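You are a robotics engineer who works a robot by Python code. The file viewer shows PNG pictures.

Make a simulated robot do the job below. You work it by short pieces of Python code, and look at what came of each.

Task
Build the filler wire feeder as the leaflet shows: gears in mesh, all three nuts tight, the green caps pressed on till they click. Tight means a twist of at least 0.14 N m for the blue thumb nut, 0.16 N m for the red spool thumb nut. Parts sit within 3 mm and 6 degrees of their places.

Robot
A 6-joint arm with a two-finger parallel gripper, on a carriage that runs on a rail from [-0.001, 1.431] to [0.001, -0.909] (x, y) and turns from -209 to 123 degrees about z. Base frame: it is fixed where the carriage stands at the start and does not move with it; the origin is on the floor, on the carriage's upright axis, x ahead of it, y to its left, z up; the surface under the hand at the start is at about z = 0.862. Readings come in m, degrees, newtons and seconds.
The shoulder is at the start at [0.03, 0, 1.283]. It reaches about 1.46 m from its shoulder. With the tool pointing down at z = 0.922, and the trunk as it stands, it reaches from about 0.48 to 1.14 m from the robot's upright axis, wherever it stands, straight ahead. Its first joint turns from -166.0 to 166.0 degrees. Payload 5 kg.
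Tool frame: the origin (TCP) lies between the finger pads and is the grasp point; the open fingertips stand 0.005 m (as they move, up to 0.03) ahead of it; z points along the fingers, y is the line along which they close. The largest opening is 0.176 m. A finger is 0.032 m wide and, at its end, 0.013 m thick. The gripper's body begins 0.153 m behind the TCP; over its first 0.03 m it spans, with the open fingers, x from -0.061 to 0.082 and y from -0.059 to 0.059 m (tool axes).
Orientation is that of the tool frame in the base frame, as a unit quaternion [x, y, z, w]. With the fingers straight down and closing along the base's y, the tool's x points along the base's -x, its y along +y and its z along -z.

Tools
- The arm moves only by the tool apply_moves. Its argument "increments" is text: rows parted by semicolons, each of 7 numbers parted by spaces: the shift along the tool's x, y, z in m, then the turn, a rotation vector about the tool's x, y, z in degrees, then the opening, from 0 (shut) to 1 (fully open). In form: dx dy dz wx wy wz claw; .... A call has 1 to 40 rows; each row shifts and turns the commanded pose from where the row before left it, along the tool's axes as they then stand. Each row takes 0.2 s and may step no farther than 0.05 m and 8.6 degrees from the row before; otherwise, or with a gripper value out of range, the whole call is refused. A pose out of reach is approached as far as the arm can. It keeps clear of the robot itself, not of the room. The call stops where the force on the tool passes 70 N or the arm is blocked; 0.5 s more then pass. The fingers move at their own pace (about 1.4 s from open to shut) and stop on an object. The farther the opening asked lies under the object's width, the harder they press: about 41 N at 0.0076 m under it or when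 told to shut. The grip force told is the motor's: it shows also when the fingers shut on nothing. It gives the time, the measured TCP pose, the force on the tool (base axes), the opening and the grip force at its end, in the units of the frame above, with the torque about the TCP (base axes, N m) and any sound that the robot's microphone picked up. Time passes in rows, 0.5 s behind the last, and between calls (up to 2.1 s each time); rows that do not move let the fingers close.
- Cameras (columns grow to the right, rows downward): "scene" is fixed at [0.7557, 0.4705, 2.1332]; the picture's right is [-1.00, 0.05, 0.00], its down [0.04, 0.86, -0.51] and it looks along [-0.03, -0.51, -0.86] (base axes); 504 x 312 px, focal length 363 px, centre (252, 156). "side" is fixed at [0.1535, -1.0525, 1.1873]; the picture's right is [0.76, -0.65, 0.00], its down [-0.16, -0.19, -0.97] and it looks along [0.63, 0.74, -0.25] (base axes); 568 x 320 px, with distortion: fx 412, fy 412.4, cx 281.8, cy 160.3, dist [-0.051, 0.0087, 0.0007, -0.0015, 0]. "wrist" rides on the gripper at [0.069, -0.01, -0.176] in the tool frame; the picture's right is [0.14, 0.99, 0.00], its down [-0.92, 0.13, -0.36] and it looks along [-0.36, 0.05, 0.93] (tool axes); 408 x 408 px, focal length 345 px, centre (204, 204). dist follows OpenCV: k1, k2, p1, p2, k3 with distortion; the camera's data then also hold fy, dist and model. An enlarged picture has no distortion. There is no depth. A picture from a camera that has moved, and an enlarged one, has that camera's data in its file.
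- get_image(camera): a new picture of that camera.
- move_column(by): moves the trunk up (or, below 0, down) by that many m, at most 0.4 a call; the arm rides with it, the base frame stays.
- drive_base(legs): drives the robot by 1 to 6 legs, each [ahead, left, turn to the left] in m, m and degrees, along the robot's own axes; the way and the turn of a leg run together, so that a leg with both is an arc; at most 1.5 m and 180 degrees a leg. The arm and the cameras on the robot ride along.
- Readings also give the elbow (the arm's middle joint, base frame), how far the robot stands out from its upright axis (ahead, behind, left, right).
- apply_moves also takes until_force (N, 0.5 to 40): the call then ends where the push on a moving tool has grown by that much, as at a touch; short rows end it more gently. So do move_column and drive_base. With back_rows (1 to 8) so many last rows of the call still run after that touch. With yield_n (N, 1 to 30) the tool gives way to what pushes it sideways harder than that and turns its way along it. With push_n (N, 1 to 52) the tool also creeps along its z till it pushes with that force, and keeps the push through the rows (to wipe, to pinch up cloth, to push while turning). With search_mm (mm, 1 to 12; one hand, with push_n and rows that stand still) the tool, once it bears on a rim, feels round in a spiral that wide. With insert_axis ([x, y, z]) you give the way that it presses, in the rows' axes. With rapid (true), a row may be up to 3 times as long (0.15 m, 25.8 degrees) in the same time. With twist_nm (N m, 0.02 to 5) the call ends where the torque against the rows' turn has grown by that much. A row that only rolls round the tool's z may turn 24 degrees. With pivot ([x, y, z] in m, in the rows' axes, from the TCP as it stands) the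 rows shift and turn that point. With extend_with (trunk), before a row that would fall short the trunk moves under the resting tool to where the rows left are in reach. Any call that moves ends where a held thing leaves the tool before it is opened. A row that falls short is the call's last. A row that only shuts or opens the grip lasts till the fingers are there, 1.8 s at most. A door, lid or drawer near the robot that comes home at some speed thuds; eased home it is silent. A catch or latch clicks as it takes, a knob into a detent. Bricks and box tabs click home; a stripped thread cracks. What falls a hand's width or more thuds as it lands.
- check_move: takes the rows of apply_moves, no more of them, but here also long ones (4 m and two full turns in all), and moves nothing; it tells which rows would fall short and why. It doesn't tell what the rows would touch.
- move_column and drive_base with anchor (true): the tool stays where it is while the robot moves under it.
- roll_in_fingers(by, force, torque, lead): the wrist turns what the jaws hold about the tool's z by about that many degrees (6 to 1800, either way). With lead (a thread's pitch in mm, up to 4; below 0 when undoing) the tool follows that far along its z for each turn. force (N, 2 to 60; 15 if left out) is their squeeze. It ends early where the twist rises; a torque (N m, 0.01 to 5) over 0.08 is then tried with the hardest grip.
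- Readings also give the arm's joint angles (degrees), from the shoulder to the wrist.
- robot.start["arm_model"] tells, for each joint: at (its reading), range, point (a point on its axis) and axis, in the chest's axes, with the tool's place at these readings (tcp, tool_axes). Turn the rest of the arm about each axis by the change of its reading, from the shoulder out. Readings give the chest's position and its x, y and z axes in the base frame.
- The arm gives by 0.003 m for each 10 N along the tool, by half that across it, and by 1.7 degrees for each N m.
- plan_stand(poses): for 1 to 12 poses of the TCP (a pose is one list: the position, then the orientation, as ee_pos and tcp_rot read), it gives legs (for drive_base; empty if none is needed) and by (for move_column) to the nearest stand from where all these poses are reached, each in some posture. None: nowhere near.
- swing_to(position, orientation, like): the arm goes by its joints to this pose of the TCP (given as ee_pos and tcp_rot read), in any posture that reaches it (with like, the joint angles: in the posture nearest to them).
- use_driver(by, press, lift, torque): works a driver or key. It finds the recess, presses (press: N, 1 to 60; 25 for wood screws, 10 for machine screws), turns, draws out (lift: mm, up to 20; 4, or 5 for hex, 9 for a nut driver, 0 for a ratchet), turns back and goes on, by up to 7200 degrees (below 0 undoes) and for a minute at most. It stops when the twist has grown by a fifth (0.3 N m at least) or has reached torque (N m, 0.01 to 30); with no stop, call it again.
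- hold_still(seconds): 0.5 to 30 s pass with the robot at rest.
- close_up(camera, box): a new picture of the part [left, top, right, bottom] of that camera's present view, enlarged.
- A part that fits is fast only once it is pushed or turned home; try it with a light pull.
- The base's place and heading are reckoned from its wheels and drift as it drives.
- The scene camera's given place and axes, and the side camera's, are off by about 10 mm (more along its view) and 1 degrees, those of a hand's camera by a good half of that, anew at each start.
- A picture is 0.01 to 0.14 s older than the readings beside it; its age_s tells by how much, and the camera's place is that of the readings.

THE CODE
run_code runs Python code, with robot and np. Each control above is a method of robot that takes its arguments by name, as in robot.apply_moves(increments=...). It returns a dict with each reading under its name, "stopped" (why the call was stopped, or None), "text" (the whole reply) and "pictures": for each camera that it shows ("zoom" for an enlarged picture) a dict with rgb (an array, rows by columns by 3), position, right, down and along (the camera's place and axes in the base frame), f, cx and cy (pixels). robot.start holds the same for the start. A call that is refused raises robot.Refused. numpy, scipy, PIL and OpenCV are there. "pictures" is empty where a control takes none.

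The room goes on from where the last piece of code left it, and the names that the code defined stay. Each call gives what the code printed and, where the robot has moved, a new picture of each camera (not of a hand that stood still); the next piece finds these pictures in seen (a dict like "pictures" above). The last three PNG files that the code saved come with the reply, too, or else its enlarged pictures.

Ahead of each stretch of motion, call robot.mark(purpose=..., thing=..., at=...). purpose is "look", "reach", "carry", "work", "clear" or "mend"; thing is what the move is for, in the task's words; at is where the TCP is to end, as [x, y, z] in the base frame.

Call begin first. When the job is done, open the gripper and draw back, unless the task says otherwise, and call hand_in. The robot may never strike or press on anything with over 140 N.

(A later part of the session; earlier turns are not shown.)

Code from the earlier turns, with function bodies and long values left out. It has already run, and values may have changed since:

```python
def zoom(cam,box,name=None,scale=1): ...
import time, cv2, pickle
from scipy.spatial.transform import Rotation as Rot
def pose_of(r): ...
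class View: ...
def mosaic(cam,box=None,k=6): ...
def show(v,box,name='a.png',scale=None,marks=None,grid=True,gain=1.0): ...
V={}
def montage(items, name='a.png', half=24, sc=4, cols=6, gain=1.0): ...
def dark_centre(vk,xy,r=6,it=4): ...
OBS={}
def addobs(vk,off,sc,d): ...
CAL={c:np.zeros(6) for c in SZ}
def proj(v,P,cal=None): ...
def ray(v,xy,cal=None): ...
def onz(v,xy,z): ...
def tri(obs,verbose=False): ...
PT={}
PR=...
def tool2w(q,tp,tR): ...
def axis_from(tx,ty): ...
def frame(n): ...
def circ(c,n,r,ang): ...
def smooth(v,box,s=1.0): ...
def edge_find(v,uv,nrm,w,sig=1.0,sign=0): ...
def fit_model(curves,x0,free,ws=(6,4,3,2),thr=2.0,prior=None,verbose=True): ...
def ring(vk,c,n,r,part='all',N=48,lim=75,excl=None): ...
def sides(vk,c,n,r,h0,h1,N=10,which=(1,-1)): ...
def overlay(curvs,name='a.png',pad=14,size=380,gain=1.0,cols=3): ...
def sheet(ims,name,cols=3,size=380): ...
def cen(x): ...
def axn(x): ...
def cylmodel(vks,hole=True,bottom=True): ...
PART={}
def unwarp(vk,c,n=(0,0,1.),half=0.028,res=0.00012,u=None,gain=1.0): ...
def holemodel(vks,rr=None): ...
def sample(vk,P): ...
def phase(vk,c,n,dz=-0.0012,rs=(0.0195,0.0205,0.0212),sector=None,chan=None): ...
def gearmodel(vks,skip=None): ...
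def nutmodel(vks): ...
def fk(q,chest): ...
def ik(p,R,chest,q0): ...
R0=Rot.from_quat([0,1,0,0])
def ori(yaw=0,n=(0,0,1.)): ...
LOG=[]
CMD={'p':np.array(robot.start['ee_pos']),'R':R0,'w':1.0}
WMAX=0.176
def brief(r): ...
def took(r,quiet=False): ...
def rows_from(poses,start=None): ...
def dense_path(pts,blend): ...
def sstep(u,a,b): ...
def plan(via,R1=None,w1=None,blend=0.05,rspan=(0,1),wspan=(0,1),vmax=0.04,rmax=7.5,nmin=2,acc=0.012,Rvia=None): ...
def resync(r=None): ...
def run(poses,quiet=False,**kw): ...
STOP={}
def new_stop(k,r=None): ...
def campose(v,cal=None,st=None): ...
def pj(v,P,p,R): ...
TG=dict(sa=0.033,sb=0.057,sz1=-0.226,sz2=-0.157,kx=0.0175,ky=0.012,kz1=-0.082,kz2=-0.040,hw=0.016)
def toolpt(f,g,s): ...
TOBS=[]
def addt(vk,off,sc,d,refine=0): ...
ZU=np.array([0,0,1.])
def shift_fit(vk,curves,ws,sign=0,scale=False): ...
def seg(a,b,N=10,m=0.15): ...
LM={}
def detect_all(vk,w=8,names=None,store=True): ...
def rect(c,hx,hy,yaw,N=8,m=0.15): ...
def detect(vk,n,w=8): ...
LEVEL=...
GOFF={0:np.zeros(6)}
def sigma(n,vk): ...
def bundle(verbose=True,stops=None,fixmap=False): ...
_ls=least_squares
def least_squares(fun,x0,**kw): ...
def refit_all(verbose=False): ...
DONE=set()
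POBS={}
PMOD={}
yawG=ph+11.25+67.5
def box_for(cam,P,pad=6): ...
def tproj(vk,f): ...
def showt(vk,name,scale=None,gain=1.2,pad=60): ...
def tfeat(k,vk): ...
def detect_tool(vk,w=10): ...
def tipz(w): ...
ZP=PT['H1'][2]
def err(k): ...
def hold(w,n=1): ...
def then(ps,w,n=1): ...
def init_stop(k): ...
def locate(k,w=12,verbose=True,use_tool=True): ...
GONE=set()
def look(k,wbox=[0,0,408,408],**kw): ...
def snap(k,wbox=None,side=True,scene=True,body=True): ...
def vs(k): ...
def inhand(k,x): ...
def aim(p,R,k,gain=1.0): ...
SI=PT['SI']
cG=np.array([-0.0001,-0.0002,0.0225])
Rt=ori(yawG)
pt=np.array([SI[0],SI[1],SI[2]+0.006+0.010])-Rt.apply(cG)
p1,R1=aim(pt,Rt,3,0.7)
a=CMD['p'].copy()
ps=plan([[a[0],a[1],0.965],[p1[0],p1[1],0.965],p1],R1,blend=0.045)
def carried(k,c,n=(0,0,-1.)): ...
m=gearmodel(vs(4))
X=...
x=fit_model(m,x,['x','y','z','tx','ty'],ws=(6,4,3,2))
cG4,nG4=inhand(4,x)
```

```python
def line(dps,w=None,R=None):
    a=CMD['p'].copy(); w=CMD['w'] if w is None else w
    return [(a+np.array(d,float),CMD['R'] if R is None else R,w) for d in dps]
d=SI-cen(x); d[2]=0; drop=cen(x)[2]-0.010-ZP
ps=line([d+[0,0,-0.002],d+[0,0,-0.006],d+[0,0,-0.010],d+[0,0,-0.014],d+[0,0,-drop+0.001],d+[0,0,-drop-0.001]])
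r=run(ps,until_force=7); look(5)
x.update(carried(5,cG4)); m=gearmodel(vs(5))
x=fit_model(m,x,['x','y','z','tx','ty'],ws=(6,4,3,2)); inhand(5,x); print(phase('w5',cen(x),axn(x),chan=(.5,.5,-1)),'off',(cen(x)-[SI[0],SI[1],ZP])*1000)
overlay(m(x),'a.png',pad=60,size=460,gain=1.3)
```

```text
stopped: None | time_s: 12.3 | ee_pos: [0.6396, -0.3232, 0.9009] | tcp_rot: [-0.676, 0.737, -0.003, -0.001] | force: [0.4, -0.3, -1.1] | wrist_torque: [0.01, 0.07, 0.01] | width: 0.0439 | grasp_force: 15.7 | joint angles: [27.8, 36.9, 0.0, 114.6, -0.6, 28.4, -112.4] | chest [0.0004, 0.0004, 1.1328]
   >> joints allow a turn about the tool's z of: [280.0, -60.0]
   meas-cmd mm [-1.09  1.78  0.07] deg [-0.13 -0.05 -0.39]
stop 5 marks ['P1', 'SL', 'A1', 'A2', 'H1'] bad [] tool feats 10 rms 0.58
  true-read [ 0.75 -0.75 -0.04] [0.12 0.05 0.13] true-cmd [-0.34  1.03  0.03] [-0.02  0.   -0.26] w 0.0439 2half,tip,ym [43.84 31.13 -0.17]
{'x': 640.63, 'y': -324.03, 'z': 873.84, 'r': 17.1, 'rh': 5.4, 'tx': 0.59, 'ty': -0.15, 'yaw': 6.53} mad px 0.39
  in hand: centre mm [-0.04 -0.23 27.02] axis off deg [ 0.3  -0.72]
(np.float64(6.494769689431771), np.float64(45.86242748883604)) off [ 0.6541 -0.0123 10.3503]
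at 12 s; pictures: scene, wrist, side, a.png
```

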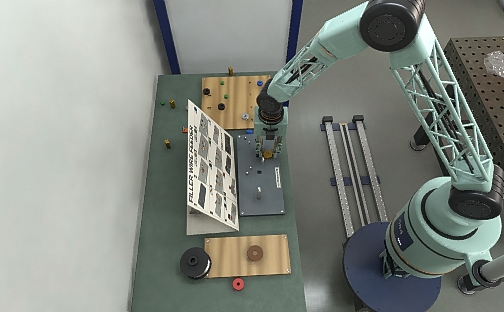

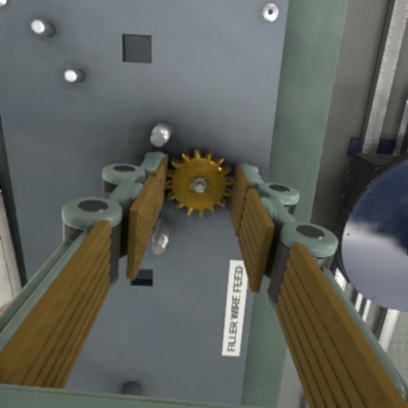

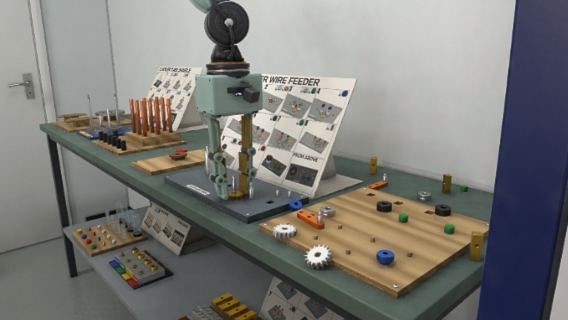

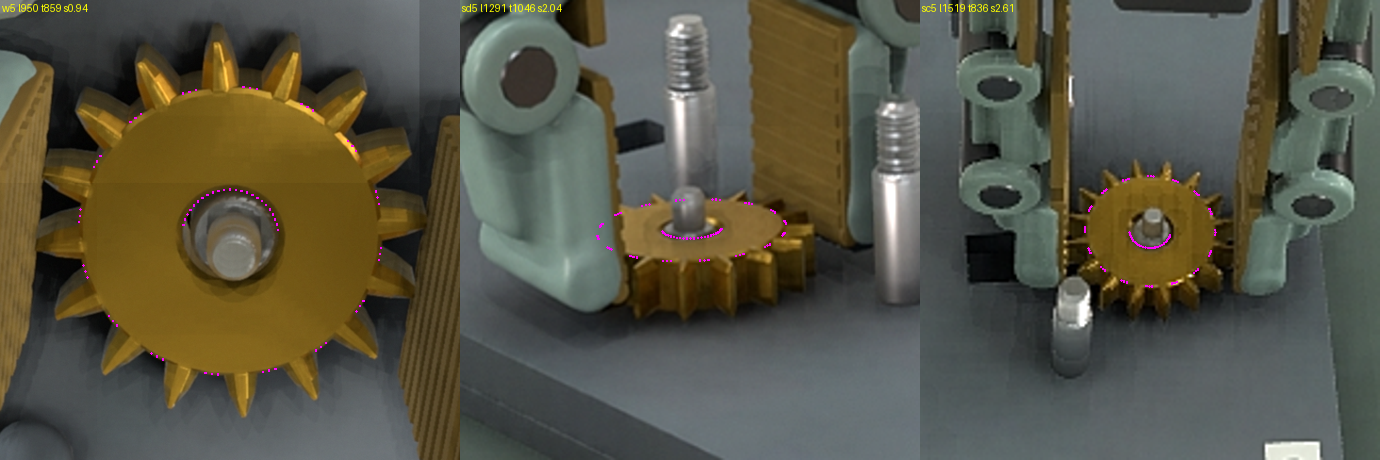

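```python
import re
src_b=None
def bundle(verbose=True,stops=None):
    stops=list(STOP) if stops is None else stops
    stops=[k for k in stops if 'half' in STOP[k]]
    def ok(vk): return V[vk].cam!='wrist' or V[vk].stop in stops
    names=[n for n in OBS if n in PT and any(ok(vk) for vk in OBS[n])]
    cams=list(CAL); gk=list(TG)
    byv={}
    for n in names:
        for vk,xy in OBS[n].items():
            if ok(vk): byv.setdefault(vk,[]).append((names.index(n),xy,sigma(n,vk)))
    byv={vk:(np.array([a[0] for a in l]),np.array([a[1] for a in l]),np.array([a[2] for a in l])) for vk,l in byv.items()}
    tob={}
    for o in TOBS:
        if V[o[0]].stop in stops: tob.setdefault(o[0],[]).append(o)
    grps=sorted({STOP[k]['grp'] for k in stops})
    xs=[np.concatenate([CAL[c] for c in cams]),np.array([PT[n] for n in names]).ravel(),np.array([TG[k] for k in gk])]
    for k in stops:
        s=STOP[k]; xs.append(np.r_[s['p']-s['pr'],(s['R']*s['Rr'].inv()).as_rotvec(),s['half'],s['tip'],s['ym']])
    for g in grps: xs.append(GOFF[g])
    x0=np.concatenate(xs); nP=len(names); i0=18+3*nP+len(gk); P0=np.array([PT[n] for n in names])
    def un(x):
        cal={c:x[6*i:6*i+6] for i,c in enumerate(cams)}; P=x[18:18+3*nP].reshape(-1,3); g=dict(zip(gk,x[18+3*nP:i0]))
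        S={}
        for j,k in enumerate(stops):
            z=x[i0+9*j:i0+9*j+9]; s=STOP[k]
            S[k]=dict(p=s['pr']+z[:3],R=Rot.from_rotvec(z[3:6])*s['Rr'],half=z[6],tip=z[7],ym=z[8],z=z)
        G={}; j0=i0+9*len(stops)
        for j,gg in enumerate(grps): G[gg]=x[j0+6*j:j0+6*j+6]
        return cal,P,g,S,G
    lev=[[names.index(n) for n in L if n in names] for L in LEVEL]
    def res(x):
        cal,P,g,S,G=un(x); r=[]; cp={}
        def cam(vk):
            if vk not in cp: v=V[vk]; cp[vk]=campose(v,cal,S.get(getattr(v,'stop',None)))
            return cp[vk]
        for vk,(ii,xy,sg) in byv.items(): r.append(((pj(V[vk],P[ii],*cam(vk))-xy)/sg[:,None]).ravel())
        for vk,l in tob.items():
            s=S[V[vk].stop]; e=pj(V[vk],s['p']+s['R'].apply([toolpt(o[1],g,s) for o in l]),*cam(vk))-np.array([o[2] for o in l])
            r.append((e/np.array([{'s':0.4,'k':0.7,'t':1.5}[o[1][0]]*(2 if V[vk].cam=='wrist' else 1) for o in l])[:,None]).ravel())
        for c in cams:
            s=0.55 if c=='wrist' else 1
            r.append(cal[c][:3]/np.radians(0.7*s)); r.append(cal[c][3:]/(np.array([.007,.007,.012])*s))
        for L in lev:
            if L: z=P[L,2]; r.append((z-z.mean())/0.00007)
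        r.append([(P[names.index('H1'),2]-0.8635)/0.00003]); r.append(((P-P0)/0.005).ravel())
        for k in stops:
            z=S[k]['z']; s=STOP[k]; go=G[s['grp']]
            r.append((z[:3]-go[:3]-np.cross(go[3:],s['pr']-[0.68,-0.4,0.9]))/0.0006); r.append((z[3:6]-go[3:])/np.radians(0.1))
            r.append([(z[6]-s['w']/2)/0.001,(z[7]-tipz(s['w']))/0.002,z[8]/0.0005])
        for gg in grps: r.append(G[gg]/(np.array([.01,.01,.001,1e-3,1e-3,.02]) if gg else np.array([1e-4,1e-4,1e-4,1e-3,1e-3,1e-3])))
        return np.concatenate(r)
    s=_ls(res,x0,x_scale=1e-3,max_nfev=6); s=_ls(res,s.x,x_scale=1e-3,loss='soft_l1',f_scale=2,max_nfev=8)
    cal,P,g,S,G=un(s.x); CAL.update(cal); PT.update(dict(zip(names,P))); TG.update(g); GOFF.update(G)
    for k in stops: STOP[k].update({a:S[k][a] for a in('p','R','half','tip','ym')})
    if verbose:
        print('cost',s.cost,len(s.fun),'map moved mm',np.round(np.abs(P-P0).max(0)*1000,2))
        for c in cams: print(c,np.degrees(cal[c][:3]),cal[c][3:]*1000)
        print({k:round(float(v*1000),2) for k,v in TG.items()},{g:np.round(np.r_[G[g][:3]*1000,np.degrees(G[g][3:])],2) for g in G})
        for k in stops: z=S[k]['z']; print('stop',k,'true-read',np.round(z[:3]*1000,2),np.round(np.degrees(z[3:6]),2),'true-cmd',np.round(err(k)[0]*1000,2),np.round(np.degrees(err(k)[1].as_rotvec()),2),'w',STOP[k]['w'],'2half,tip,ym',np.round(z[6:]*[2000,1000,1000],2))
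        print('big',[(n,vk,np.round(proj(vk,PT[n])-xy,1).tolist()) for n in names for vk,xy in OBS[n].items() if ok(vk) and np.abs(proj(vk,PT[n])-xy).max()>1.4])
t=time.time(); bundle(); print(time.time()-t)
x=fit_model(m,x,['x','y','z'],ws=(3,2)); print('off',(cen(x)-[PT['SI'][0],PT['SI'][1],ZP])*1000)
DONE.add('G'); refit_all()
print({n:np.round(PT[n]*1000,1).tolist() for n in ('SR','SL','SI','SP','A1','A2','B1','B2','H1','H2','H3','X2')})
```

```text
cost 38.18522962829989 690 map moved mm [0.44 1.05 0.09]
scene [ 1.1538  0.1267 -0.2415] [ 5.4239 -3.1376 -1.5233]
side [-0.606   0.1642  0.8291] [-0.6111  6.7378  3.6145]
wrist [-0.5273  0.3646  0.4008] [ 0.5421  2.5702 -4.9865]
{'sa': 31.07, 'sb': 59.02, 'sz1': -224.57, 'sz2': -165.45, 'kx': 17.25, 'ky': 17.81, 'kz2': -45.25, 'hw': 16.02} {0: array([ 0.  , -0.01,  0.  , -0.  ,  0.01,  0.  ])}
stop 0 true-read [ 0.12 -0.15  0.06] [-0.01  0.   -0.09] true-cmd [ 0.12 -0.15  0.06] [-0.01  0.    0.02] w 0.176 2half,tip,ym [177.19   5.9   -0.01]
stop 1 true-read [-0.35  0.5   0.74] [-0.04  0.   -0.08] true-cmd [-0.35  0.5   0.74] [-0.04  0.   -0.08] w 0.176 2half,tip,ym [177.16   5.95  -0.05]
stop 2 true-read [-0.2   0.15 -0.14] [-0.06 -0.05  0.04] true-cmd [-0.61  1.28  0.56] [ 0.1  -0.06 -0.23] w 0.058 2half,tip,ym [58.98 31.01  0.05]
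stop 3 true-read [ 0.03  0.1  -0.36] [-0.01 -0.09  0.04] true-cmd [-0.35  0.79 -0.2 ] [ 0.25  0.14 -0.23] w 0.0439 2half,tip,ym [44.12 31.03 -0.02]
stop 4 true-read [-0.22 -0.62 -0.07] [0.04 0.19 0.07] true-cmd [-0.84  1.46 -1.09] [-0.02  0.06 -0.32] w 0.0439 2half,tip,ym [43.88 31.07 -0.1 ]
stop 5 true-read [ 0.89 -0.23 -0.01] [0.03 0.06 0.07] true-cmd [-0.2   1.54  0.05] [-0.1   0.01 -0.32] w 0.0439 2half,tip,ym [43.9  31.12 -0.05]
big []
2.0182056427001953
{'x': 640.6, 'y': -323.59, 'z': 873.85, 'r': 17.1, 'rh': 5.4, 'tx': 0.59, 'ty': -0.15, 'yaw': 6.53} mad px 0.39
off [ 0.6186 -0.018  10.357 ]
{'SR': [663.8, -356.5, 901.6], 'SL': [663.7, -290.4, 901.5], 'SI': [640.0, -323.6, 881.4], 'SP': [689.8, -133.6, 941.9], 'A1': [714.9, -385.3, 878.8], 'A2': [729.8, -409.1, 878.8], 'B1': [714.7, -261.6, 878.8], 'B2': [729.5, -237.8, 878.8], 'H1': [680.3, -401.5, 863.5], 'H2': [680.2, -323.4, 863.5], 'H3': [680.0, -245.1, 863.5], 'X2': [885.9, -586.6, 859.5]}
at 12 s; pictures: none, as the robot has not moved
```

```python
ZP=PT['H1'][2]; ZT=PT['X2'][2]; ZB=ZT-0.012
def boxpts(x0,x1,y0,y1,z0,z1,d):
    g=[np.linspace(a,b,max(2,int(np.ceil(abs(b-a)/d))+1)) for a,b in((x0,x1),(y0,y1),(z0,z1))]
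    P=np.stack(np.meshgrid(*g,indexing='ij'),-1); m=np.zeros(P.shape[:3],bool)
    m[0]=m[-1]=True; m[:,0]=m[:,-1]=True; m[:,:,0]=m[:,:,-1]=True
    return P[m]
_BODY=np.concatenate([boxpts(-.041,.041,-.06,.06,-.233,-.151,.008),boxpts(-.064,-.041,-.03,.03,-.225,-.165,.008),boxpts(.041,.09,-.03,.012,-.205,-.158,.008),boxpts(-.04,.04,-.04,.04,-.28,-.233,.012),boxpts(-.052,.052,-.052,.052,-.38,-.28,.015)])
def hand_pts(w):
    h=w/2; t=tipz(w); out=[]
    f=[boxpts(-.016,.016,h,h+.0135,t-.012,t,.002),boxpts(-.016,.016,h,h+.018,t-.034,t-.012,.003),boxpts(-.018,.018,h,h+.030,t-.058,t-.034,.005),boxpts(-.018,.018,h,h+.032,t-.108,t-.058,.008)]
    for s in np.linspace(0,1,8):
        y=(h+.018)*(1-s)+0.045*s; z=(t-.1)*(1-s)-.155*s; f.append(boxpts(-.016,.016,y-.016,y+.012,z,z+.001,.01))
    f=np.concatenate(f); return np.concatenate([f,f*[1,-1,1]]),_BODY
def d_cyl(P,c,r,h,n=ZU):
    q=P-c; a=q@n; rad=np.linalg.norm(q-np.outer(a,n),axis=1)-r; ax=np.maximum(a,-h-a)
    return np.minimum(np.maximum(rad,ax),0)+np.hypot(np.maximum(rad,0),np.maximum(ax,0))
def d_box(P,c,half,R=None):
    q=P-c
    if R is not None: q=q@R
    d=np.abs(q)-half; return np.minimum(d.max(1),0)+np.linalg.norm(np.maximum(d,0),axis=1)
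def Rz(a): return Rot.from_euler('z',a).as_matrix()
OB={}
def obox(n,x0,x1,y0,y1,z0,z1): OB[n]=('b',np.array([x0+x1,y0+y1,z0+z1])/2,np.array([x1-x0,y1-y0,z1-z0])/2,None)
def ocyl(n,c,r,h,ax=ZU): OB[n]=('c',np.array(c,float),r,h,np.array(ax))
c1=onz('sd0',(1485,1303),ZP); print('plate corner',c1, 'tray corner',onz('w0',(1243,793),ZT),onz('w0',(1088,1962),ZT))
obox('table',0.555,1.137,-0.818,1.4,0.8,ZB); obox('wall',1.138,1.3,-2,2,0,2.5); obox('partition',0.44,1.2,-1.0,-0.935,0,2.5)
obox('plate',PT['P1'][0]-0.0075,PT['P2'][0]+0.007,PT['P1'][1]-0.007,PT['P3'][1]+0.007,ZB,ZP)
obox('tray',PT['T1'][0]-0.007,PT['T4'][0]+0.007,PT['T3'][1]-0.007,PT['T2'][1]+0.007,ZB,ZT)
obox('tray2',0.596,0.89,0.019,0.154,ZB,ZT)
la=tri({'scA':(527/1.4,278/1.4),'sdA':(893/1.25,196/1.25)}); lb=tri({'scA':(524/1.4,572/1.4),'sdA':(615/1.25,183/1.25)})
lc=tri({'w0':(1300,1543),'sd0':(1866,1184)},True); print(la,lb,lc)
u=(lb-la)/np.linalg.norm(lb-la); w=lc-la; w-=u*(w@u); Lh=np.linalg.norm(w); w/=Lh; nn=np.cross(u,w)
OB['leaflet']=('b',(la+lb)/2+w*Lh/2,np.array([np.linalg.norm(lb-la)/2+0.002,Lh/2+0.002,0.003]),np.array([u,w,nn]).T)
obox('leafbase',0.79,0.983,-0.422,0.0,ZB,ZB+0.003); obox('leafstrut',0.88,0.97,-0.36,-0.06,ZB,1.03)
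for n,r,h in[('SR',.005,.038),('SL',.005,.038),('SI',.005,.018),('SP',.008,.078),('A1',.0035,.015),('A2',.0035,.015),('B1',.0035,.015),('B2',.0035,.015)]: ocyl(n,PT[n],r,h)
for n in LM:
    if n[0]=='g': ocyl(n,PT[n],.0037,.007)
    if LM[n][0]=='screw': ocyl(n,PT[n],.004,.002)
SIZE={'R':(.0155,.014),'K':(.0155,.014),'C':(.0087,.013),'W':(.0226,.010),'G':(.0226,.010),'N':(.0135,.016)}
for n in PART: ocyl(n,cen(PART[n]),*SIZE[n[0]],axn(PART[n]))
ocyl('G',[PT['SI'][0],PT['SI'][1],ZP+.01],.0226,.01)
def clearance(poses,skip=(),lim=0.012,sub=3,held=None,start=True):
    seq=([(CMD['p'],CMD['R'],CMD['w'])] if start else [])+list(poses); best={}
    if len(seq)==1: seq=seq*2; sub=1
    for i in range(len(seq)-1):
        (p0,Ra,w0),(p1,Rb,w1)=seq[i],seq[i+1]
        for t in np.arange(1,sub+1)/sub:
            R=Rot.from_rotvec(t*(Rb*Ra.inv()).as_rotvec())*Ra; p=p0+(p1-p0)*t
            f,b=hand_pts((w0+(w1-w0)*t)*WMAX); groups=[('finger',f),('body',b)]+([('held',held)] if held is not None else [])
            for gname,Q in groups:
                P=p+R.apply(Q); lo=P.min(0);hi=P.max(0)
                for n,o in OB.items():
                    if n in skip: continue
                    if o[0]=='c':
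                        if np.any(o[1]<lo-o[2]-o[3]-0.02) or np.any(o[1]>hi+o[2]+o[3]+0.02): continue
                        d=d_cyl(P,*o[1:]).min()
                    else: d=d_box(P,*o[1:]).min()
                    if d<best.get((gname,n),(1,))[0]: best[(gname,n)]=(d,i+1)
    out={f'{k[0]}-{k[1]}':(round(float(v[0]*1000),1),v[1]) for k,v in sorted(best.items(),key=lambda a:a[1][0]) if v[0]<(lim if k[0]!='body' else 0.03)}
    print('  clearance mm (row):',out); return out
# levers
def levermodel(vks):
    def f(x):
        c=cen(x); n=axn(x); u0,w0=frame(n); u=u0*np.cos(x['yaw'])+w0*np.sin(x['yaw']); w=np.cross(n,u); out=[]
        for vk in vks:
            out.append(ring(vk,c,n,x['rh'],N=32)); out.append(ring(vk,c-u*x['d'],n,x['rh'],N=32))
            for s in(1,-1):
                out.append((vk,)+seg(c-u*x['d']+s*w*x['hw'],c+u*0.024+s*w*x['hw'],16,0.03))
            out.append(ring(vk,c+u*x['l']+n*(x['hp']-0.0003),n,x['rp'],'far',N=32,lim=88))
            if V[vk].cam=='side': out.append(sides(vk,c+u*x['l'],n,0.005,0.002,0.012)); out.append(sides(vk,c+u*x['l'],n,0.003,0.016,0.020,N=5))
        return out
    return f
ims=[]
for n,vks in[('L1',['w0','w1','sd0','sc0']),('L2',['w0','sd0'])]:
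    a,b=PT[n+'a'],PT[n+'b']; x0=dict(zip('xyz',b),yaw=np.arctan2(*(b-a)[1::-1]),d=0.028,l=0.034,hw=0.008,rh=0.0042,hp=0.0215,rp=0.0024,tx=0,ty=0)
    m=levermodel(vks); fr=['x','y','z','yaw','d','l','hw','rh','hp','rp']; PART[n]=fit_model(m,x0,fr,ws=(5,3,2)); PMOD[n]=(m,fr); POBS[n]={vk:proj(vk,cen(PART[n])) for vk in vks}
    ims+=overlay(m(PART[n]),None,size=400,gain=1.2)
sheet(ims,'a.png',3,400)
ims=[show(V[vk],list(proj(vk,tri(PR[n])-[0,0,.022])-h)+list(proj(vk,tri(PR[n])-[0,0,.022])+h),None,400/(2*h),gain=1.5) for vk,hs in(('sd0',(110,75,65)),('sc0',(40,40,40))) for n,h in zip(('Q1','Q2','Q3'),hs)]
sheet(ims,'b.png',3,400)
```

```text
plate corner [ 0.595  -0.4347  0.8635] tray corner [ 0.5944 -0.4691  0.8595] [ 0.9205 -0.4676  0.8595]
[ 0.7807 -0.4279  0.8575] {'w0': array([ 2.6, -3. ]), 'sd0': array([ 5.4, -2.2])}
[ 0.9357 -0.4223  1.1138] [ 0.9207 -0.0021  1.1134] [ 0.7807 -0.4279  0.8575]
{'x': 675.6, 'y': -525.83, 'z': 869.5, 'yaw': -99.89, 'd': 28.06, 'l': 34.08, 'hw': 9.06, 'rh': 4.32, 'hp': 22.03, 'rp': 2.31, 'tx': 0.0, 'ty': 0.0} mad px 0.12
{'x': 960.89, 'y': -474.16, 'z': 857.54, 'yaw': 1.87, 'd': 28.04, 'l': 35.4, 'hw': 9.11, 'rh': 4.23, 'hp': 20.62, 'rp': 2.42, 'tx': 0.0, 'ty': 0.0} mad px 0.08
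at 12 s; pictures: a.png, b.png
```

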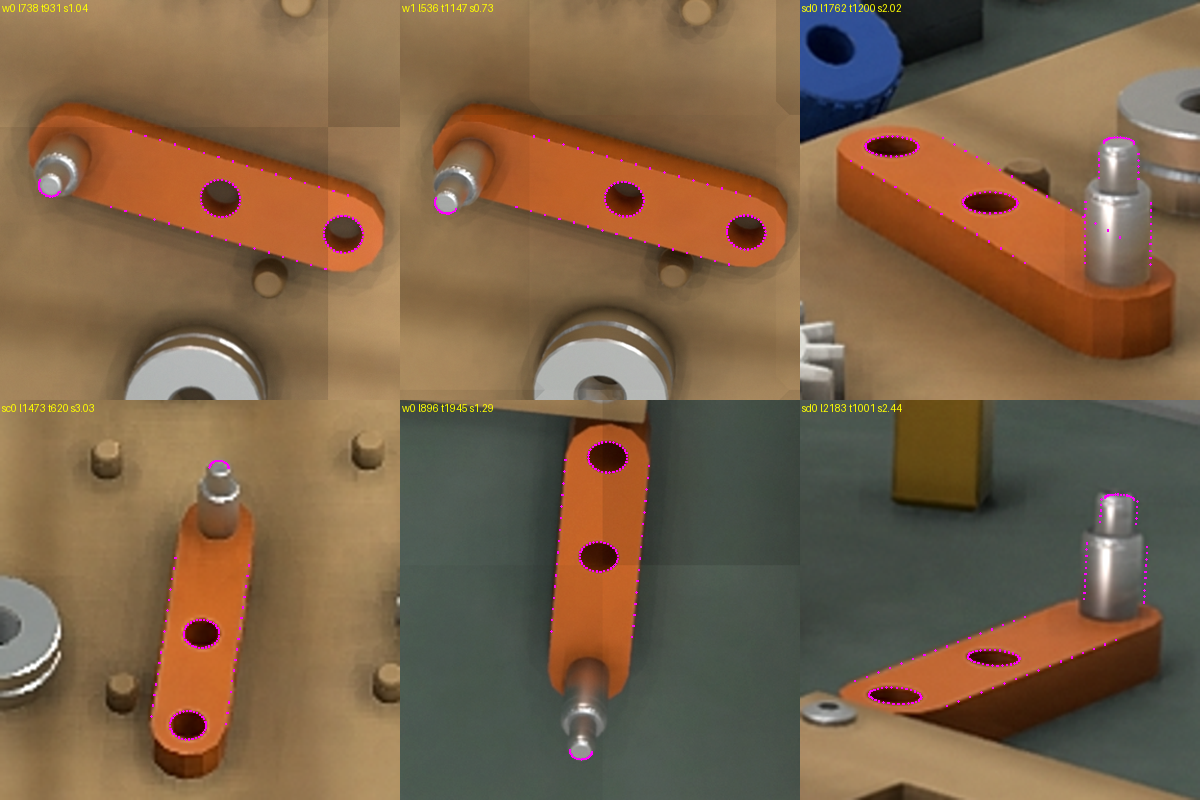

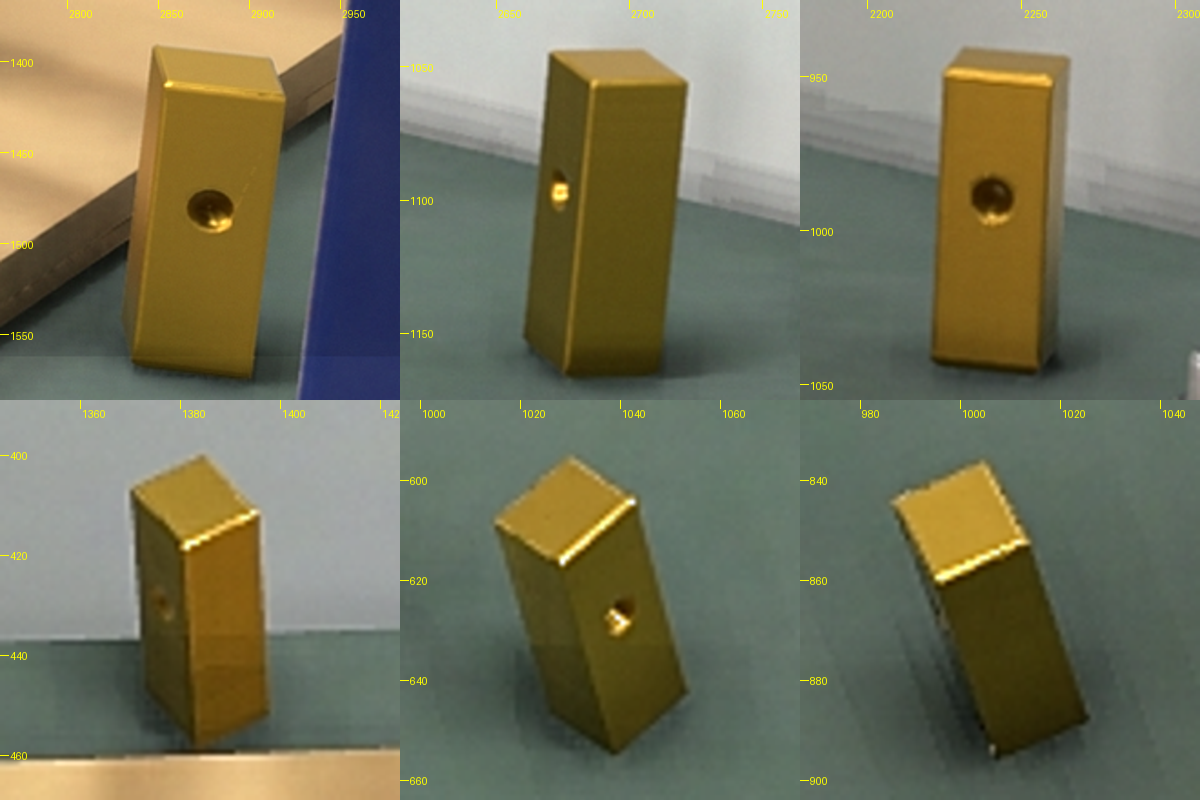

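```python
def axes_of(x):
    n=axn(x); u0,w0=frame(n); u=u0*np.cos(x['yaw'])+w0*np.sin(x['yaw']); return u,np.cross(n,u),n
def guidemodel(vks,bottom=True,hmax=None):
    # u: the 16 mm way, w: the 14 mm way (the wire's hole); silhouette edges only
    def f(x):
        c=cen(x); u,w,n=axes_of(x); out=[]; H=x['h']
        for vk in vks:
            p,_=campose(V[vk]); d=p-c
            vis={('u',s):s*d@u>x['a'] for s in(1,-1)}; vis.update({('w',s):s*d@w>x['b'] for s in(1,-1)})
            vis0=x.setdefault('_vis',{}).setdefault(vk,vis) if False else VIS.setdefault(vk,vis)
            for s in(1,-1):
                e=(c+s*u*x['a']-w*x['b'],c+s*u*x['a']+w*x['b'])
                if not vis0[('u',s)]: out.append((vk,)+seg(e[0]-n*.0002,e[1]-n*.0002,10))
                elif bottom: out.append((vk,)+seg(e[0]-n*H,e[1]-n*H,10))
                e=(c+s*w*x['b']-u*x['a'],c+s*w*x['b']+u*x['a'])
                if not vis0[('w',s)]: out.append((vk,)+seg(e[0]-n*.0002,e[1]-n*.0002,10))
                elif bottom: out.append((vk,)+seg(e[0]-n*H,e[1]-n*H,10))
                for t in(1,-1):
                    if vis0[('u',s)]!=vis0[('w',t)]:
                        q=c+s*u*(x['a']-.0002)+t*w*(x['b']-.0002); out.append((vk,)+seg(q,q-n*(hmax or H),20,0.06))
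        return out
    VIS={}
    return f
ims=[]
for n,yaw,vks in[('Q1',-55,['sd0','sc0']),('Q2',45,['sd0','sc0']),('Q3',-62,['sd0','sc0'])]:
    x0=dict(zip('xyz',tri(PR[n])),yaw=np.radians(yaw),a=.008,b=.007,h=.047,tx=0,ty=0); m=guidemodel(vks); fr=['x','y','z','yaw','a','b','h']
    PART[n]=fit_model(m,x0,fr,ws=(6,4,3,2)); PMOD[n]=(m,fr); POBS[n]={vk:proj(vk,cen(PART[n])) for vk in vks}
    ims+=overlay(m(PART[n]),None,size=400,gain=1.3)
sheet(ims,'a.png',3,400)
def set_obst(n):
    x=PART[n]; u,w,a=axes_of(x)
    if n[0]=='Q': OB[n]=('b',cen(x)-a*0.0235,np.array([.008,.007,.0235]),np.array([u,w,a]).T)
    else:
        OB[n]=('b',cen(x)+u*0.003-a*0.005,np.array([.040,.009,.005]),np.array([u,w,a]).T); ocyl(n+'p',cen(x)+u*0.034+a*0.022,.005,.022)
for n in('Q1','Q2','Q3','L1','L2'): set_obst(n)
def wrap(a,m): return (a+m/2)%m-m/2
w1=cen(PART['W1']); ph=phase('w0',w1,ZU)[0]; yawW1=57.5+wrap(ph+11.25-57.5,22.5); print(yawW1,w1)
a=CMD['p'].copy(); save=dict(CMD)
ps0=hold(0.053/WMAX); CMD['w']=0.053/WMAX
tgt,Rt=aim([w1[0],w1[1],ZT+0.0015+0.031],ori(yawW1),5,0.9)
ps=ps0+plan([[a[0],a[1],0.96],[tgt[0],tgt[1],0.96],tgt],Rt,0.053/WMAX,blend=0.035,rspan=(0.2,0.8),acc=0.01)
CMD.update(save); print(len(ps)); clearance(ps,skip=('G','W1'))
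```

```text
{'x': 784.81, 'y': -801.16, 'z': 893.37, 'yaw': -55.93, 'a': 7.91, 'b': 7.04, 'h': 45.55, 'tx': 0.0, 'ty': 0.0} mad px 0.15
{'x': 1050.83, 'y': -610.32, 'z': 893.33, 'yaw': 51.91, 'a': 8.07, 'b': 6.94, 'h': 45.42, 'tx': 0.0, 'ty': 0.0} mad px 0.1
{'x': 1055.53, 'y': -392.87, 'z': 893.0, 'yaw': -64.06, 'a': 8.27, 'b': 6.66, 'h': 43.74, 'tx': 0.0, 'ty': 0.0} mad px 0.12
57.44980233122121 [ 0.6051 -0.5345  0.8692]
12
  clearance mm (row): {'finger-tray': (1.3, 12), 'finger-SR': (5.9, 4), 'finger-plate': (6.1, 1), 'finger-L1p': (6.5, 12), 'finger-L1': (11.7, 12)}
at 12 s; pictures: a.png
```

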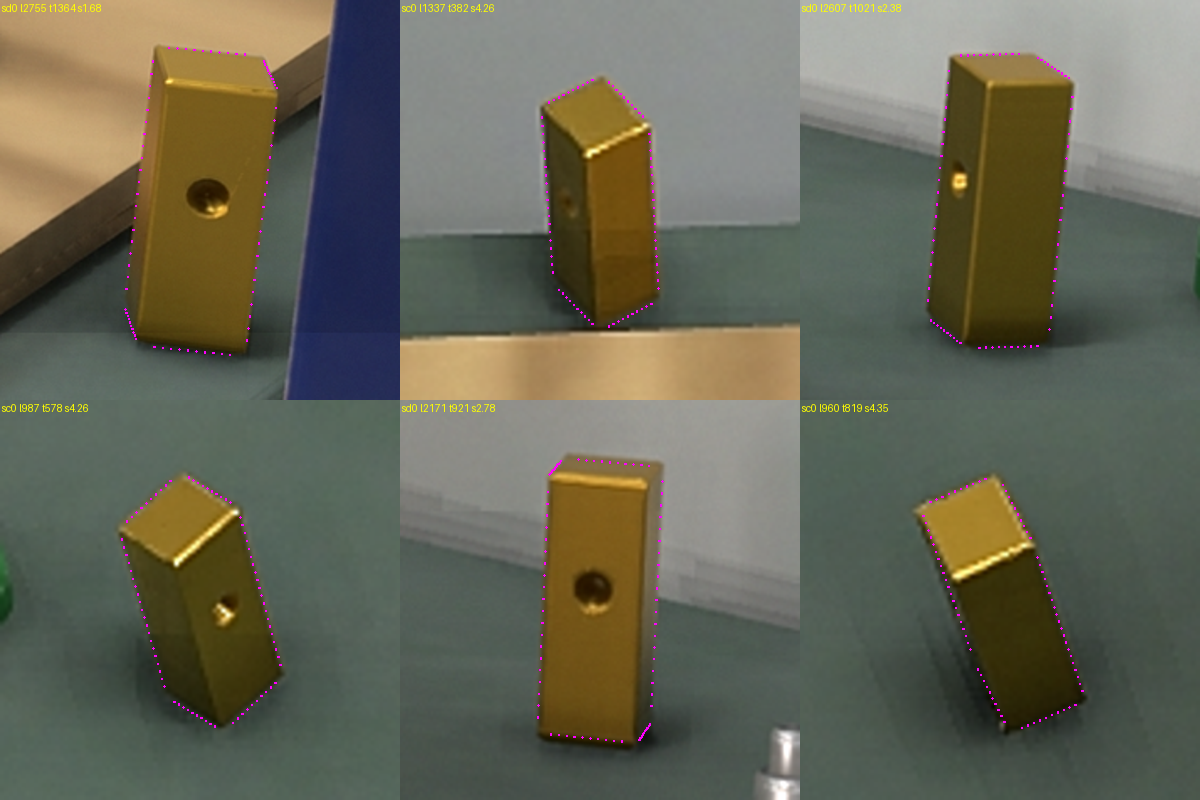

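```python
def release_and(via,R1,w1,wopen,**kw):
    ps0=hold(wopen/WMAX); w=CMD['w']; CMD['w']=wopen/WMAX
    ps=plan(via,R1,w1/WMAX,**kw); CMD['w']=w
    return ps0,ps
ps0,ps=release_and([[a[0],a[1],0.968],[tgt[0],tgt[1],0.968],tgt],Rt,0.053,0.053,blend=0.035,rspan=(0.2,0.8),acc=0.008)
clearance(ps0+ps,skip=('G','W1'))
robot.mark(purpose='clear',thing='brass gear',at=[float(a[0]),float(a[1]),0.95]); run(ps0,quiet=True)
robot.mark(purpose='reach',thing='white gear',at=[float(v) for v in tgt])
r=run(then(then(ps,0.053/WMAX),0.0372/WMAX)); look(6)
x=dict(PART['W1']); x['yaw']=np.radians(ph); m=gearmodel(vs(6)); x=fit_model(m,x,['x','y','z','tx','ty'],ws=(6,4,3,2)); cW,nW=inhand(6,x); print(phase('w6',cen(x),axn(x)))
overlay(m(x),'a.png',pad=60,size=460,gain=1.1)
```

```text
clearance mm (row): {'finger-tray': (1.3, 13), 'finger-plate': (6.1, 1), 'finger-L1p': (6.5, 13), 'finger-SR': (7.0, 1), 'finger-L1': (11.7, 13)}
stopped: None | time_s: 16.6 | ee_pos: [0.6048, -0.5377, 0.8933] | tcp_rot: [-0.482, 0.876, 0.002, 0.001] | force: [0.9, 0.3, 0.1] | wrist_torque: [0.01, 0.03, 0.0] | width: 0.0439 | grasp_force: 31.5 | joint angles: [43.1, 42.8, 0.0, 101.1, 0.3, 36.3, -101.1] | chest [0.0003, 0.0005, 1.1328]
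   >> mean force: [0.13, -0.05, 0.24] / joints allow a turn about the tool's z of: [270.0, -70.0]
   meas-cmd mm [-0.53 -1.86  1.39] deg [ 0.17  0.02 -0.1 ]
stop 6 marks ['P1', 'P2', 'T1', 'H1'] bad [] tool feats 10 rms 0.41
  true-read [ 0.25  0.29 -0.73] [ 0.   -0.02  0.09] true-cmd [-0.27 -1.57  0.66] [ 0.17 -0.   -0.01] w 0.0439 2half,tip,ym [43.43 31.12 -0.08]
{'x': 606.35, 'y': -535.36, 'z': 869.33, 'r': 17.2, 'rh': 5.38, 'tx': -0.24, 'ty': -0.44, 'yaw': 1.2} mad px 0.34
  in hand: centre mm [-2.33 -0.05 23.25] axis off deg [0.27 0.1 ]
(np.float64(1.2616592610003587), np.float64(42.277183851146))
at 17 s; pictures: scene, wrist, side, a.png
```

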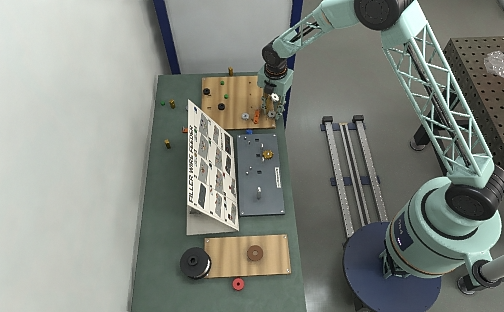

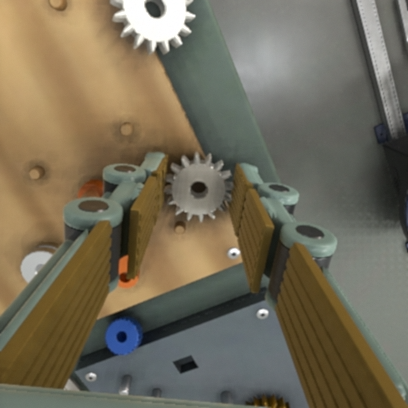

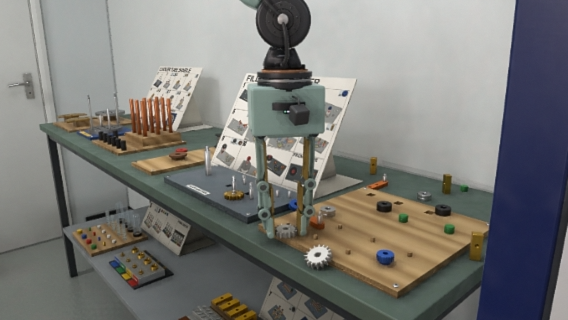

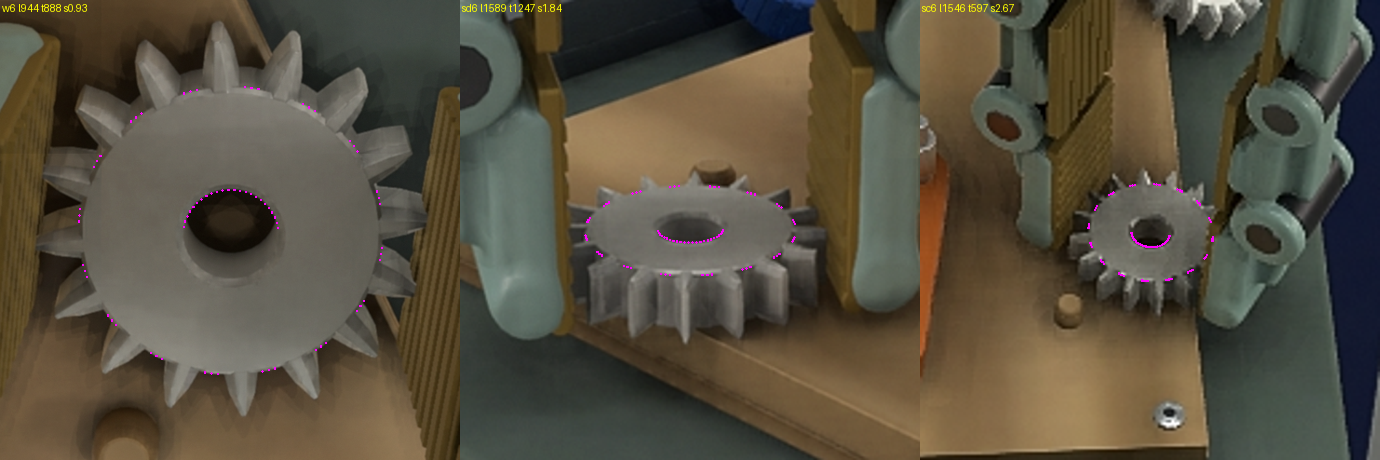

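```python
for l in LOG[-4:]: print(l['time_s'],l['ee_pos'],l['tcp_rot'],l['width'],l['joint angles'],l['force'])
print(STOP[5]['cmd'][0],STOP[5]['p'],STOP[6]['cmd'][0],STOP[6]['p'],tgt)
def fixed_look(tag,P,half=0.035):
    pts=np.asarray(P)+np.array([[a,b,c] for a in(-1,1) for b in(-1,1) for c in(-1,1)])*half
    V['sd'+tag]=mosaic('side',box_for('side',pts,2)); V['sc'+tag]=mosaic('scene',box_for('scene',pts,2))
    return ['sd'+tag,'sc'+tag]
Gc=np.array([PT['SI'][0],PT['SI'][1],ZP+0.01])
vk=fixed_look('t',Gc)
xg=dict(PART['G']); xg.update(zip('xyz',Gc)); m=gearmodel(vk); xg=fit_model(m,xg,['x','y','z'],ws=(4,3,2)); print((cen(xg)-Gc)*1000,[phase(v,cen(xg),ZU,chan=(.5,.5,-1)) for v in vk])
overlay(m(xg),'a.png',pad=30,size=460,gain=1.2)
```

```text
10.7 [0.6393, -0.3225, 0.9191] [-0.676, 0.737, -0.003, 0.0] 0.0439 [27.9, 35.5, 0.0, 114.4, -0.5, 30.0, -112.6] [-1.0, 0.2, -1.5]
12.3 [0.6396, -0.3232, 0.9009] [-0.676, 0.737, -0.003, -0.001] 0.0439 [27.8, 36.9, 0.0, 114.6, -0.6, 28.4, -112.4] [0.4, -0.3, -1.1]
13.1 [0.6396, -0.3232, 0.9009] [-0.676, 0.737, -0.003, 0.0] 0.0531 [27.8, 36.9, 0.0, 114.6, -0.5, 28.4, -112.5] [-0.2, -0.6, 0.1]
16.6 [0.6048, -0.5377, 0.8933] [-0.482, 0.876, 0.002, 0.001] 0.0439 [43.1, 42.8, 0.0, 101.1, 0.3, 36.3, -101.1] [0.9, 0.3, 0.1]
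[ 0.6407 -0.325   0.9008] [ 0.6405 -0.3234  0.9009] [ 0.6053 -0.5358  0.8919] [ 0.6051 -0.5374  0.8926] [ 0.6053 -0.5358  0.8919]
{'x': 640.54, 'y': -323.24, 'z': 873.49, 'r': 17.1, 'rh': 5.86, 'tx': 0.0, 'ty': 0.0, 'yaw': 6.53} mad px 0.36
[ 0.5522  0.331  -0.0145] [(np.float64(5.722048983824929), np.float64(21.27108512380396)), (np.float64(6.434841323476146), np.float64(31.23252338301322))]
at 17 s; pictures: a.png
```

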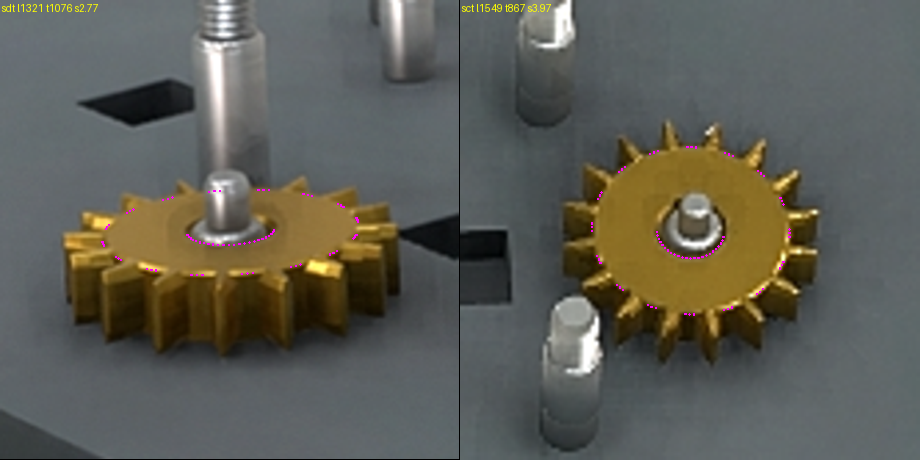

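```python
BIAS={'p':np.array([-0.0003,0.0003,0.0]),'r':np.radians([0.08,0.03,-0.15])}
def aimb(p,R): return np.asarray(p)-BIAS['p'],Rot.from_rotvec(-BIAS['r'])*R
def cylpts(c,r,h,N=24):
    a=np.linspace(0,2*np.pi,N,endpoint=False); return np.concatenate([np.c_[c[0]+r*np.cos(a),c[1]+r*np.sin(a),np.full(N,c[2]+z)] for z in(0,h/2,h)])
SL=PT['SL']; SR=PT['SR']
Rt=Rot.from_euler('z',0.3,degrees=True)*ori(np.degrees((STOP[6]['R']*R0.inv()).as_rotvec()[2]))
p1,R1=aimb(SL+[0,0,0.005+0.010]-Rt.apply(cW),Rt); a=CMD['p'].copy()
ps=plan([[a[0],a[1],0.968],[p1[0],p1[1],0.968],p1],R1,blend=0.04,acc=0.008)
del OB['W1']; DONE.add('W1'); clearance(ps,held=cylpts(cW,.0226,.01))
robot.mark(purpose='carry',thing='white gear',at=[float(p1[0]),float(p1[1]),float(ZP+0.033)])
r=run(ps); look(7)
x.update(carried(7,cW)); m=gearmodel(vs(7)); x=fit_model(m,x,['x','y','z','tx','ty'],ws=(8,5,3,2)); cW,nW=inhand(7,x); print(phase('w7',cen(x),axn(x)),'off',(cen(x)-SL)*1000)
overlay(m(x),'a.png',pad=60,size=460,gain=1.1)
```

```text
clearance mm (row): {'held-tray': (1.0, 1), 'finger-tray': (3.4, 1), 'held-g3': (4.8, 1)}
stopped: None | time_s: 19.3 | ee_pos: [0.662, -0.292, 0.9405] | tcp_rot: [-0.486, 0.874, 0.0, -0.002] | force: [0.0, 0.1, -0.4] | wrist_torque: [-0.01, 0.08, -0.03] | width: 0.0439 | grasp_force: 31.4 | joint angles: [24.7, 34.3, 0.0, 112.8, -0.2, 33.0, -82.6] | chest [0.0005, 0.0004, 1.1328]
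   >> joints allow a turn about the tool's z of: [250.0, -90.0]
   meas-cmd mm [-0.74  0.62  0.7 ] deg [-0.03  0.23 -0.03]
stop 7 marks ['P4', 'SR', 'A1', 'A2', 'B2', 'H1', 'H2'] bad [] tool feats 6 rms 0.57
  true-read [-0.27  1.21 -0.3 ] [0.04 0.01 0.02] true-cmd [-1.01  1.82  0.41] [ 0.01  0.24 -0.01] w 0.0439 2half,tip,ym [43.32 31.08 -0.07]
{'x': 662.84, 'y': -289.02, 'z': 917.35, 'r': 17.2, 'rh': 5.38, 'tx': 0.2, 'ty': -0.09, 'yaw': 1.2} mad px 0.39
  in hand: centre mm [-2.16 -0.07 22.85] axis off deg [ 0.15 -0.08]
(np.float64(1.5921746361852096), np.float64(32.41504895378343)) off [-0.8785  1.3477 15.7997]
at 19 s; pictures: scene, wrist, side, a.png
```

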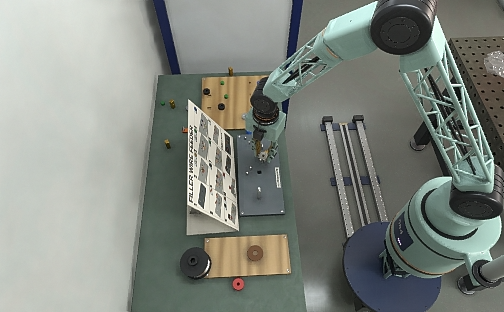

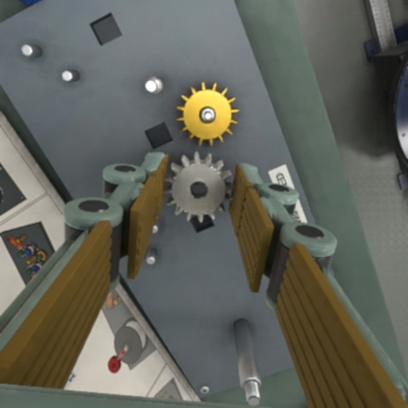

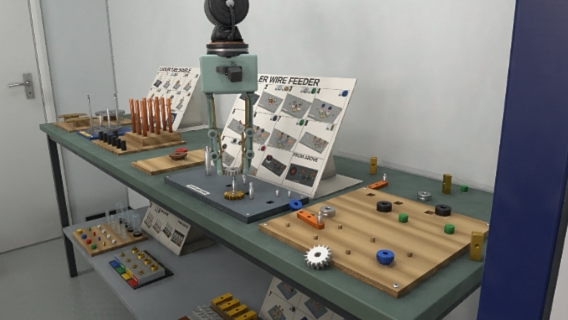

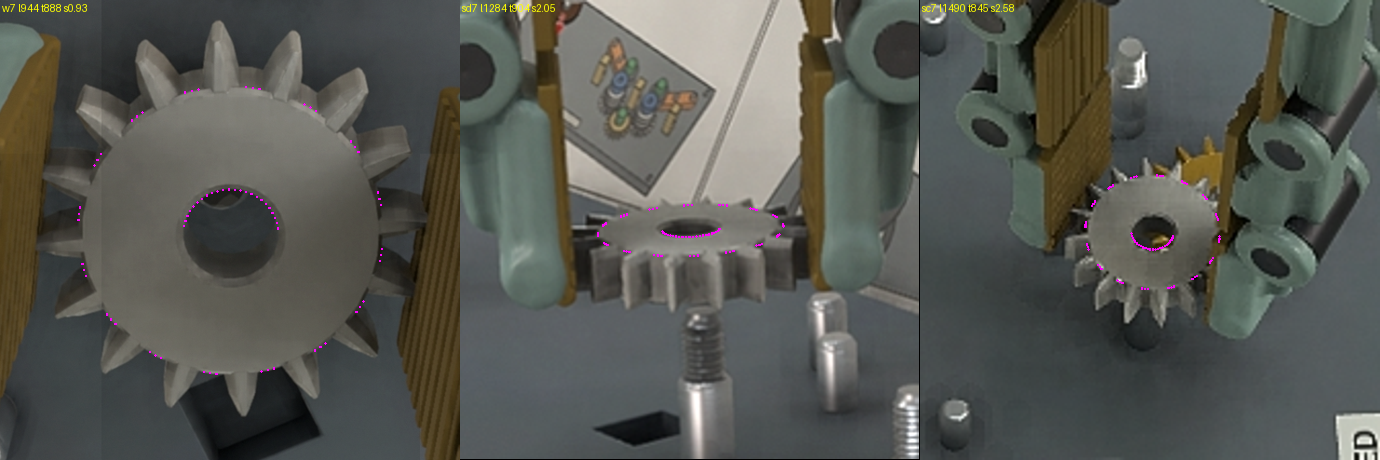

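```python
def descend(d,drop,step=0.005,first=0.003,over=0.001):
    d=np.array([d[0],d[1],0.]); n=max(1,int(np.ceil((drop+over-first)/step)))
    return line([d+[0,0,-z] for z in np.linspace(first,drop+over,n+1)])
ps=descend(SL-cen(x),cen(x)[2]-0.010-ZP); clearance(ps[-1:],start=False)
r=run(ps,until_force=10); look(8)
x.update(carried(8,cW)); m=gearmodel(vs(8)); x=fit_model(m,x,['x','y','z','tx','ty'],ws=(8,5,3,2)); inhand(8,x); print(phase('w8',cen(x),axn(x)),'off',(cen(x)-[SL[0],SL[1],ZP])*1000)
overlay(m(x),'a.png',pad=100,size=460,gain=1.1)
```

```text
clearance mm (row): {'finger-plate': (0.6, 1), 'finger-G': (3.2, 1), 'finger-SL': (11.8, 1)}
stopped: None | time_s: 21.7 | ee_pos: [0.6632, -0.2923, 0.8965] | tcp_rot: [-0.486, 0.874, 0.0, -0.002] | force: [-2.9, 0.7, 1.6] | wrist_torque: [0.0, 0.01, 0.0] | width: 0.0439 | grasp_force: 31.5 | joint angles: [24.8, 37.7, 0.0, 113.5, -0.3, 29.0, -82.6] | chest [0.0, 0.0006, 1.1328]
   >> joints allow a turn about the tool's z of: [250.0, -90.0]
   meas-cmd mm [-0.42  1.66  1.55] deg [-0.03  0.23 -0.03]
stop 8 marks ['SR', 'SL', 'A1', 'B1', 'B2', 'H1', 'H3'] bad [('H3', [1.9, 0.6])] tool feats 6 rms 0.69
  true-read [-0.21 -0.14  0.02] [ 0.04  0.08 -0.01] true-cmd [-0.63  1.52  1.58] [ 0.01  0.31 -0.03] w 0.0439 2half,tip,ym [43.61 31.15  0.02]
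{'x': 664.11, 'y': -290.56, 'z': 873.45, 'r': 17.2, 'rh': 5.38, 'tx': -0.04, 'ty': -0.18, 'yaw': 1.2} mad px 0.4
  in hand: centre mm [-2.27 -0.03 23.07] axis off deg [0.38 0.14]
(np.float64(1.5992454629655397), np.float64(49.98091402818379)) off [ 0.3847 -0.1946  9.9494]
at 22 s; pictures: scene, wrist, side, a.png
```

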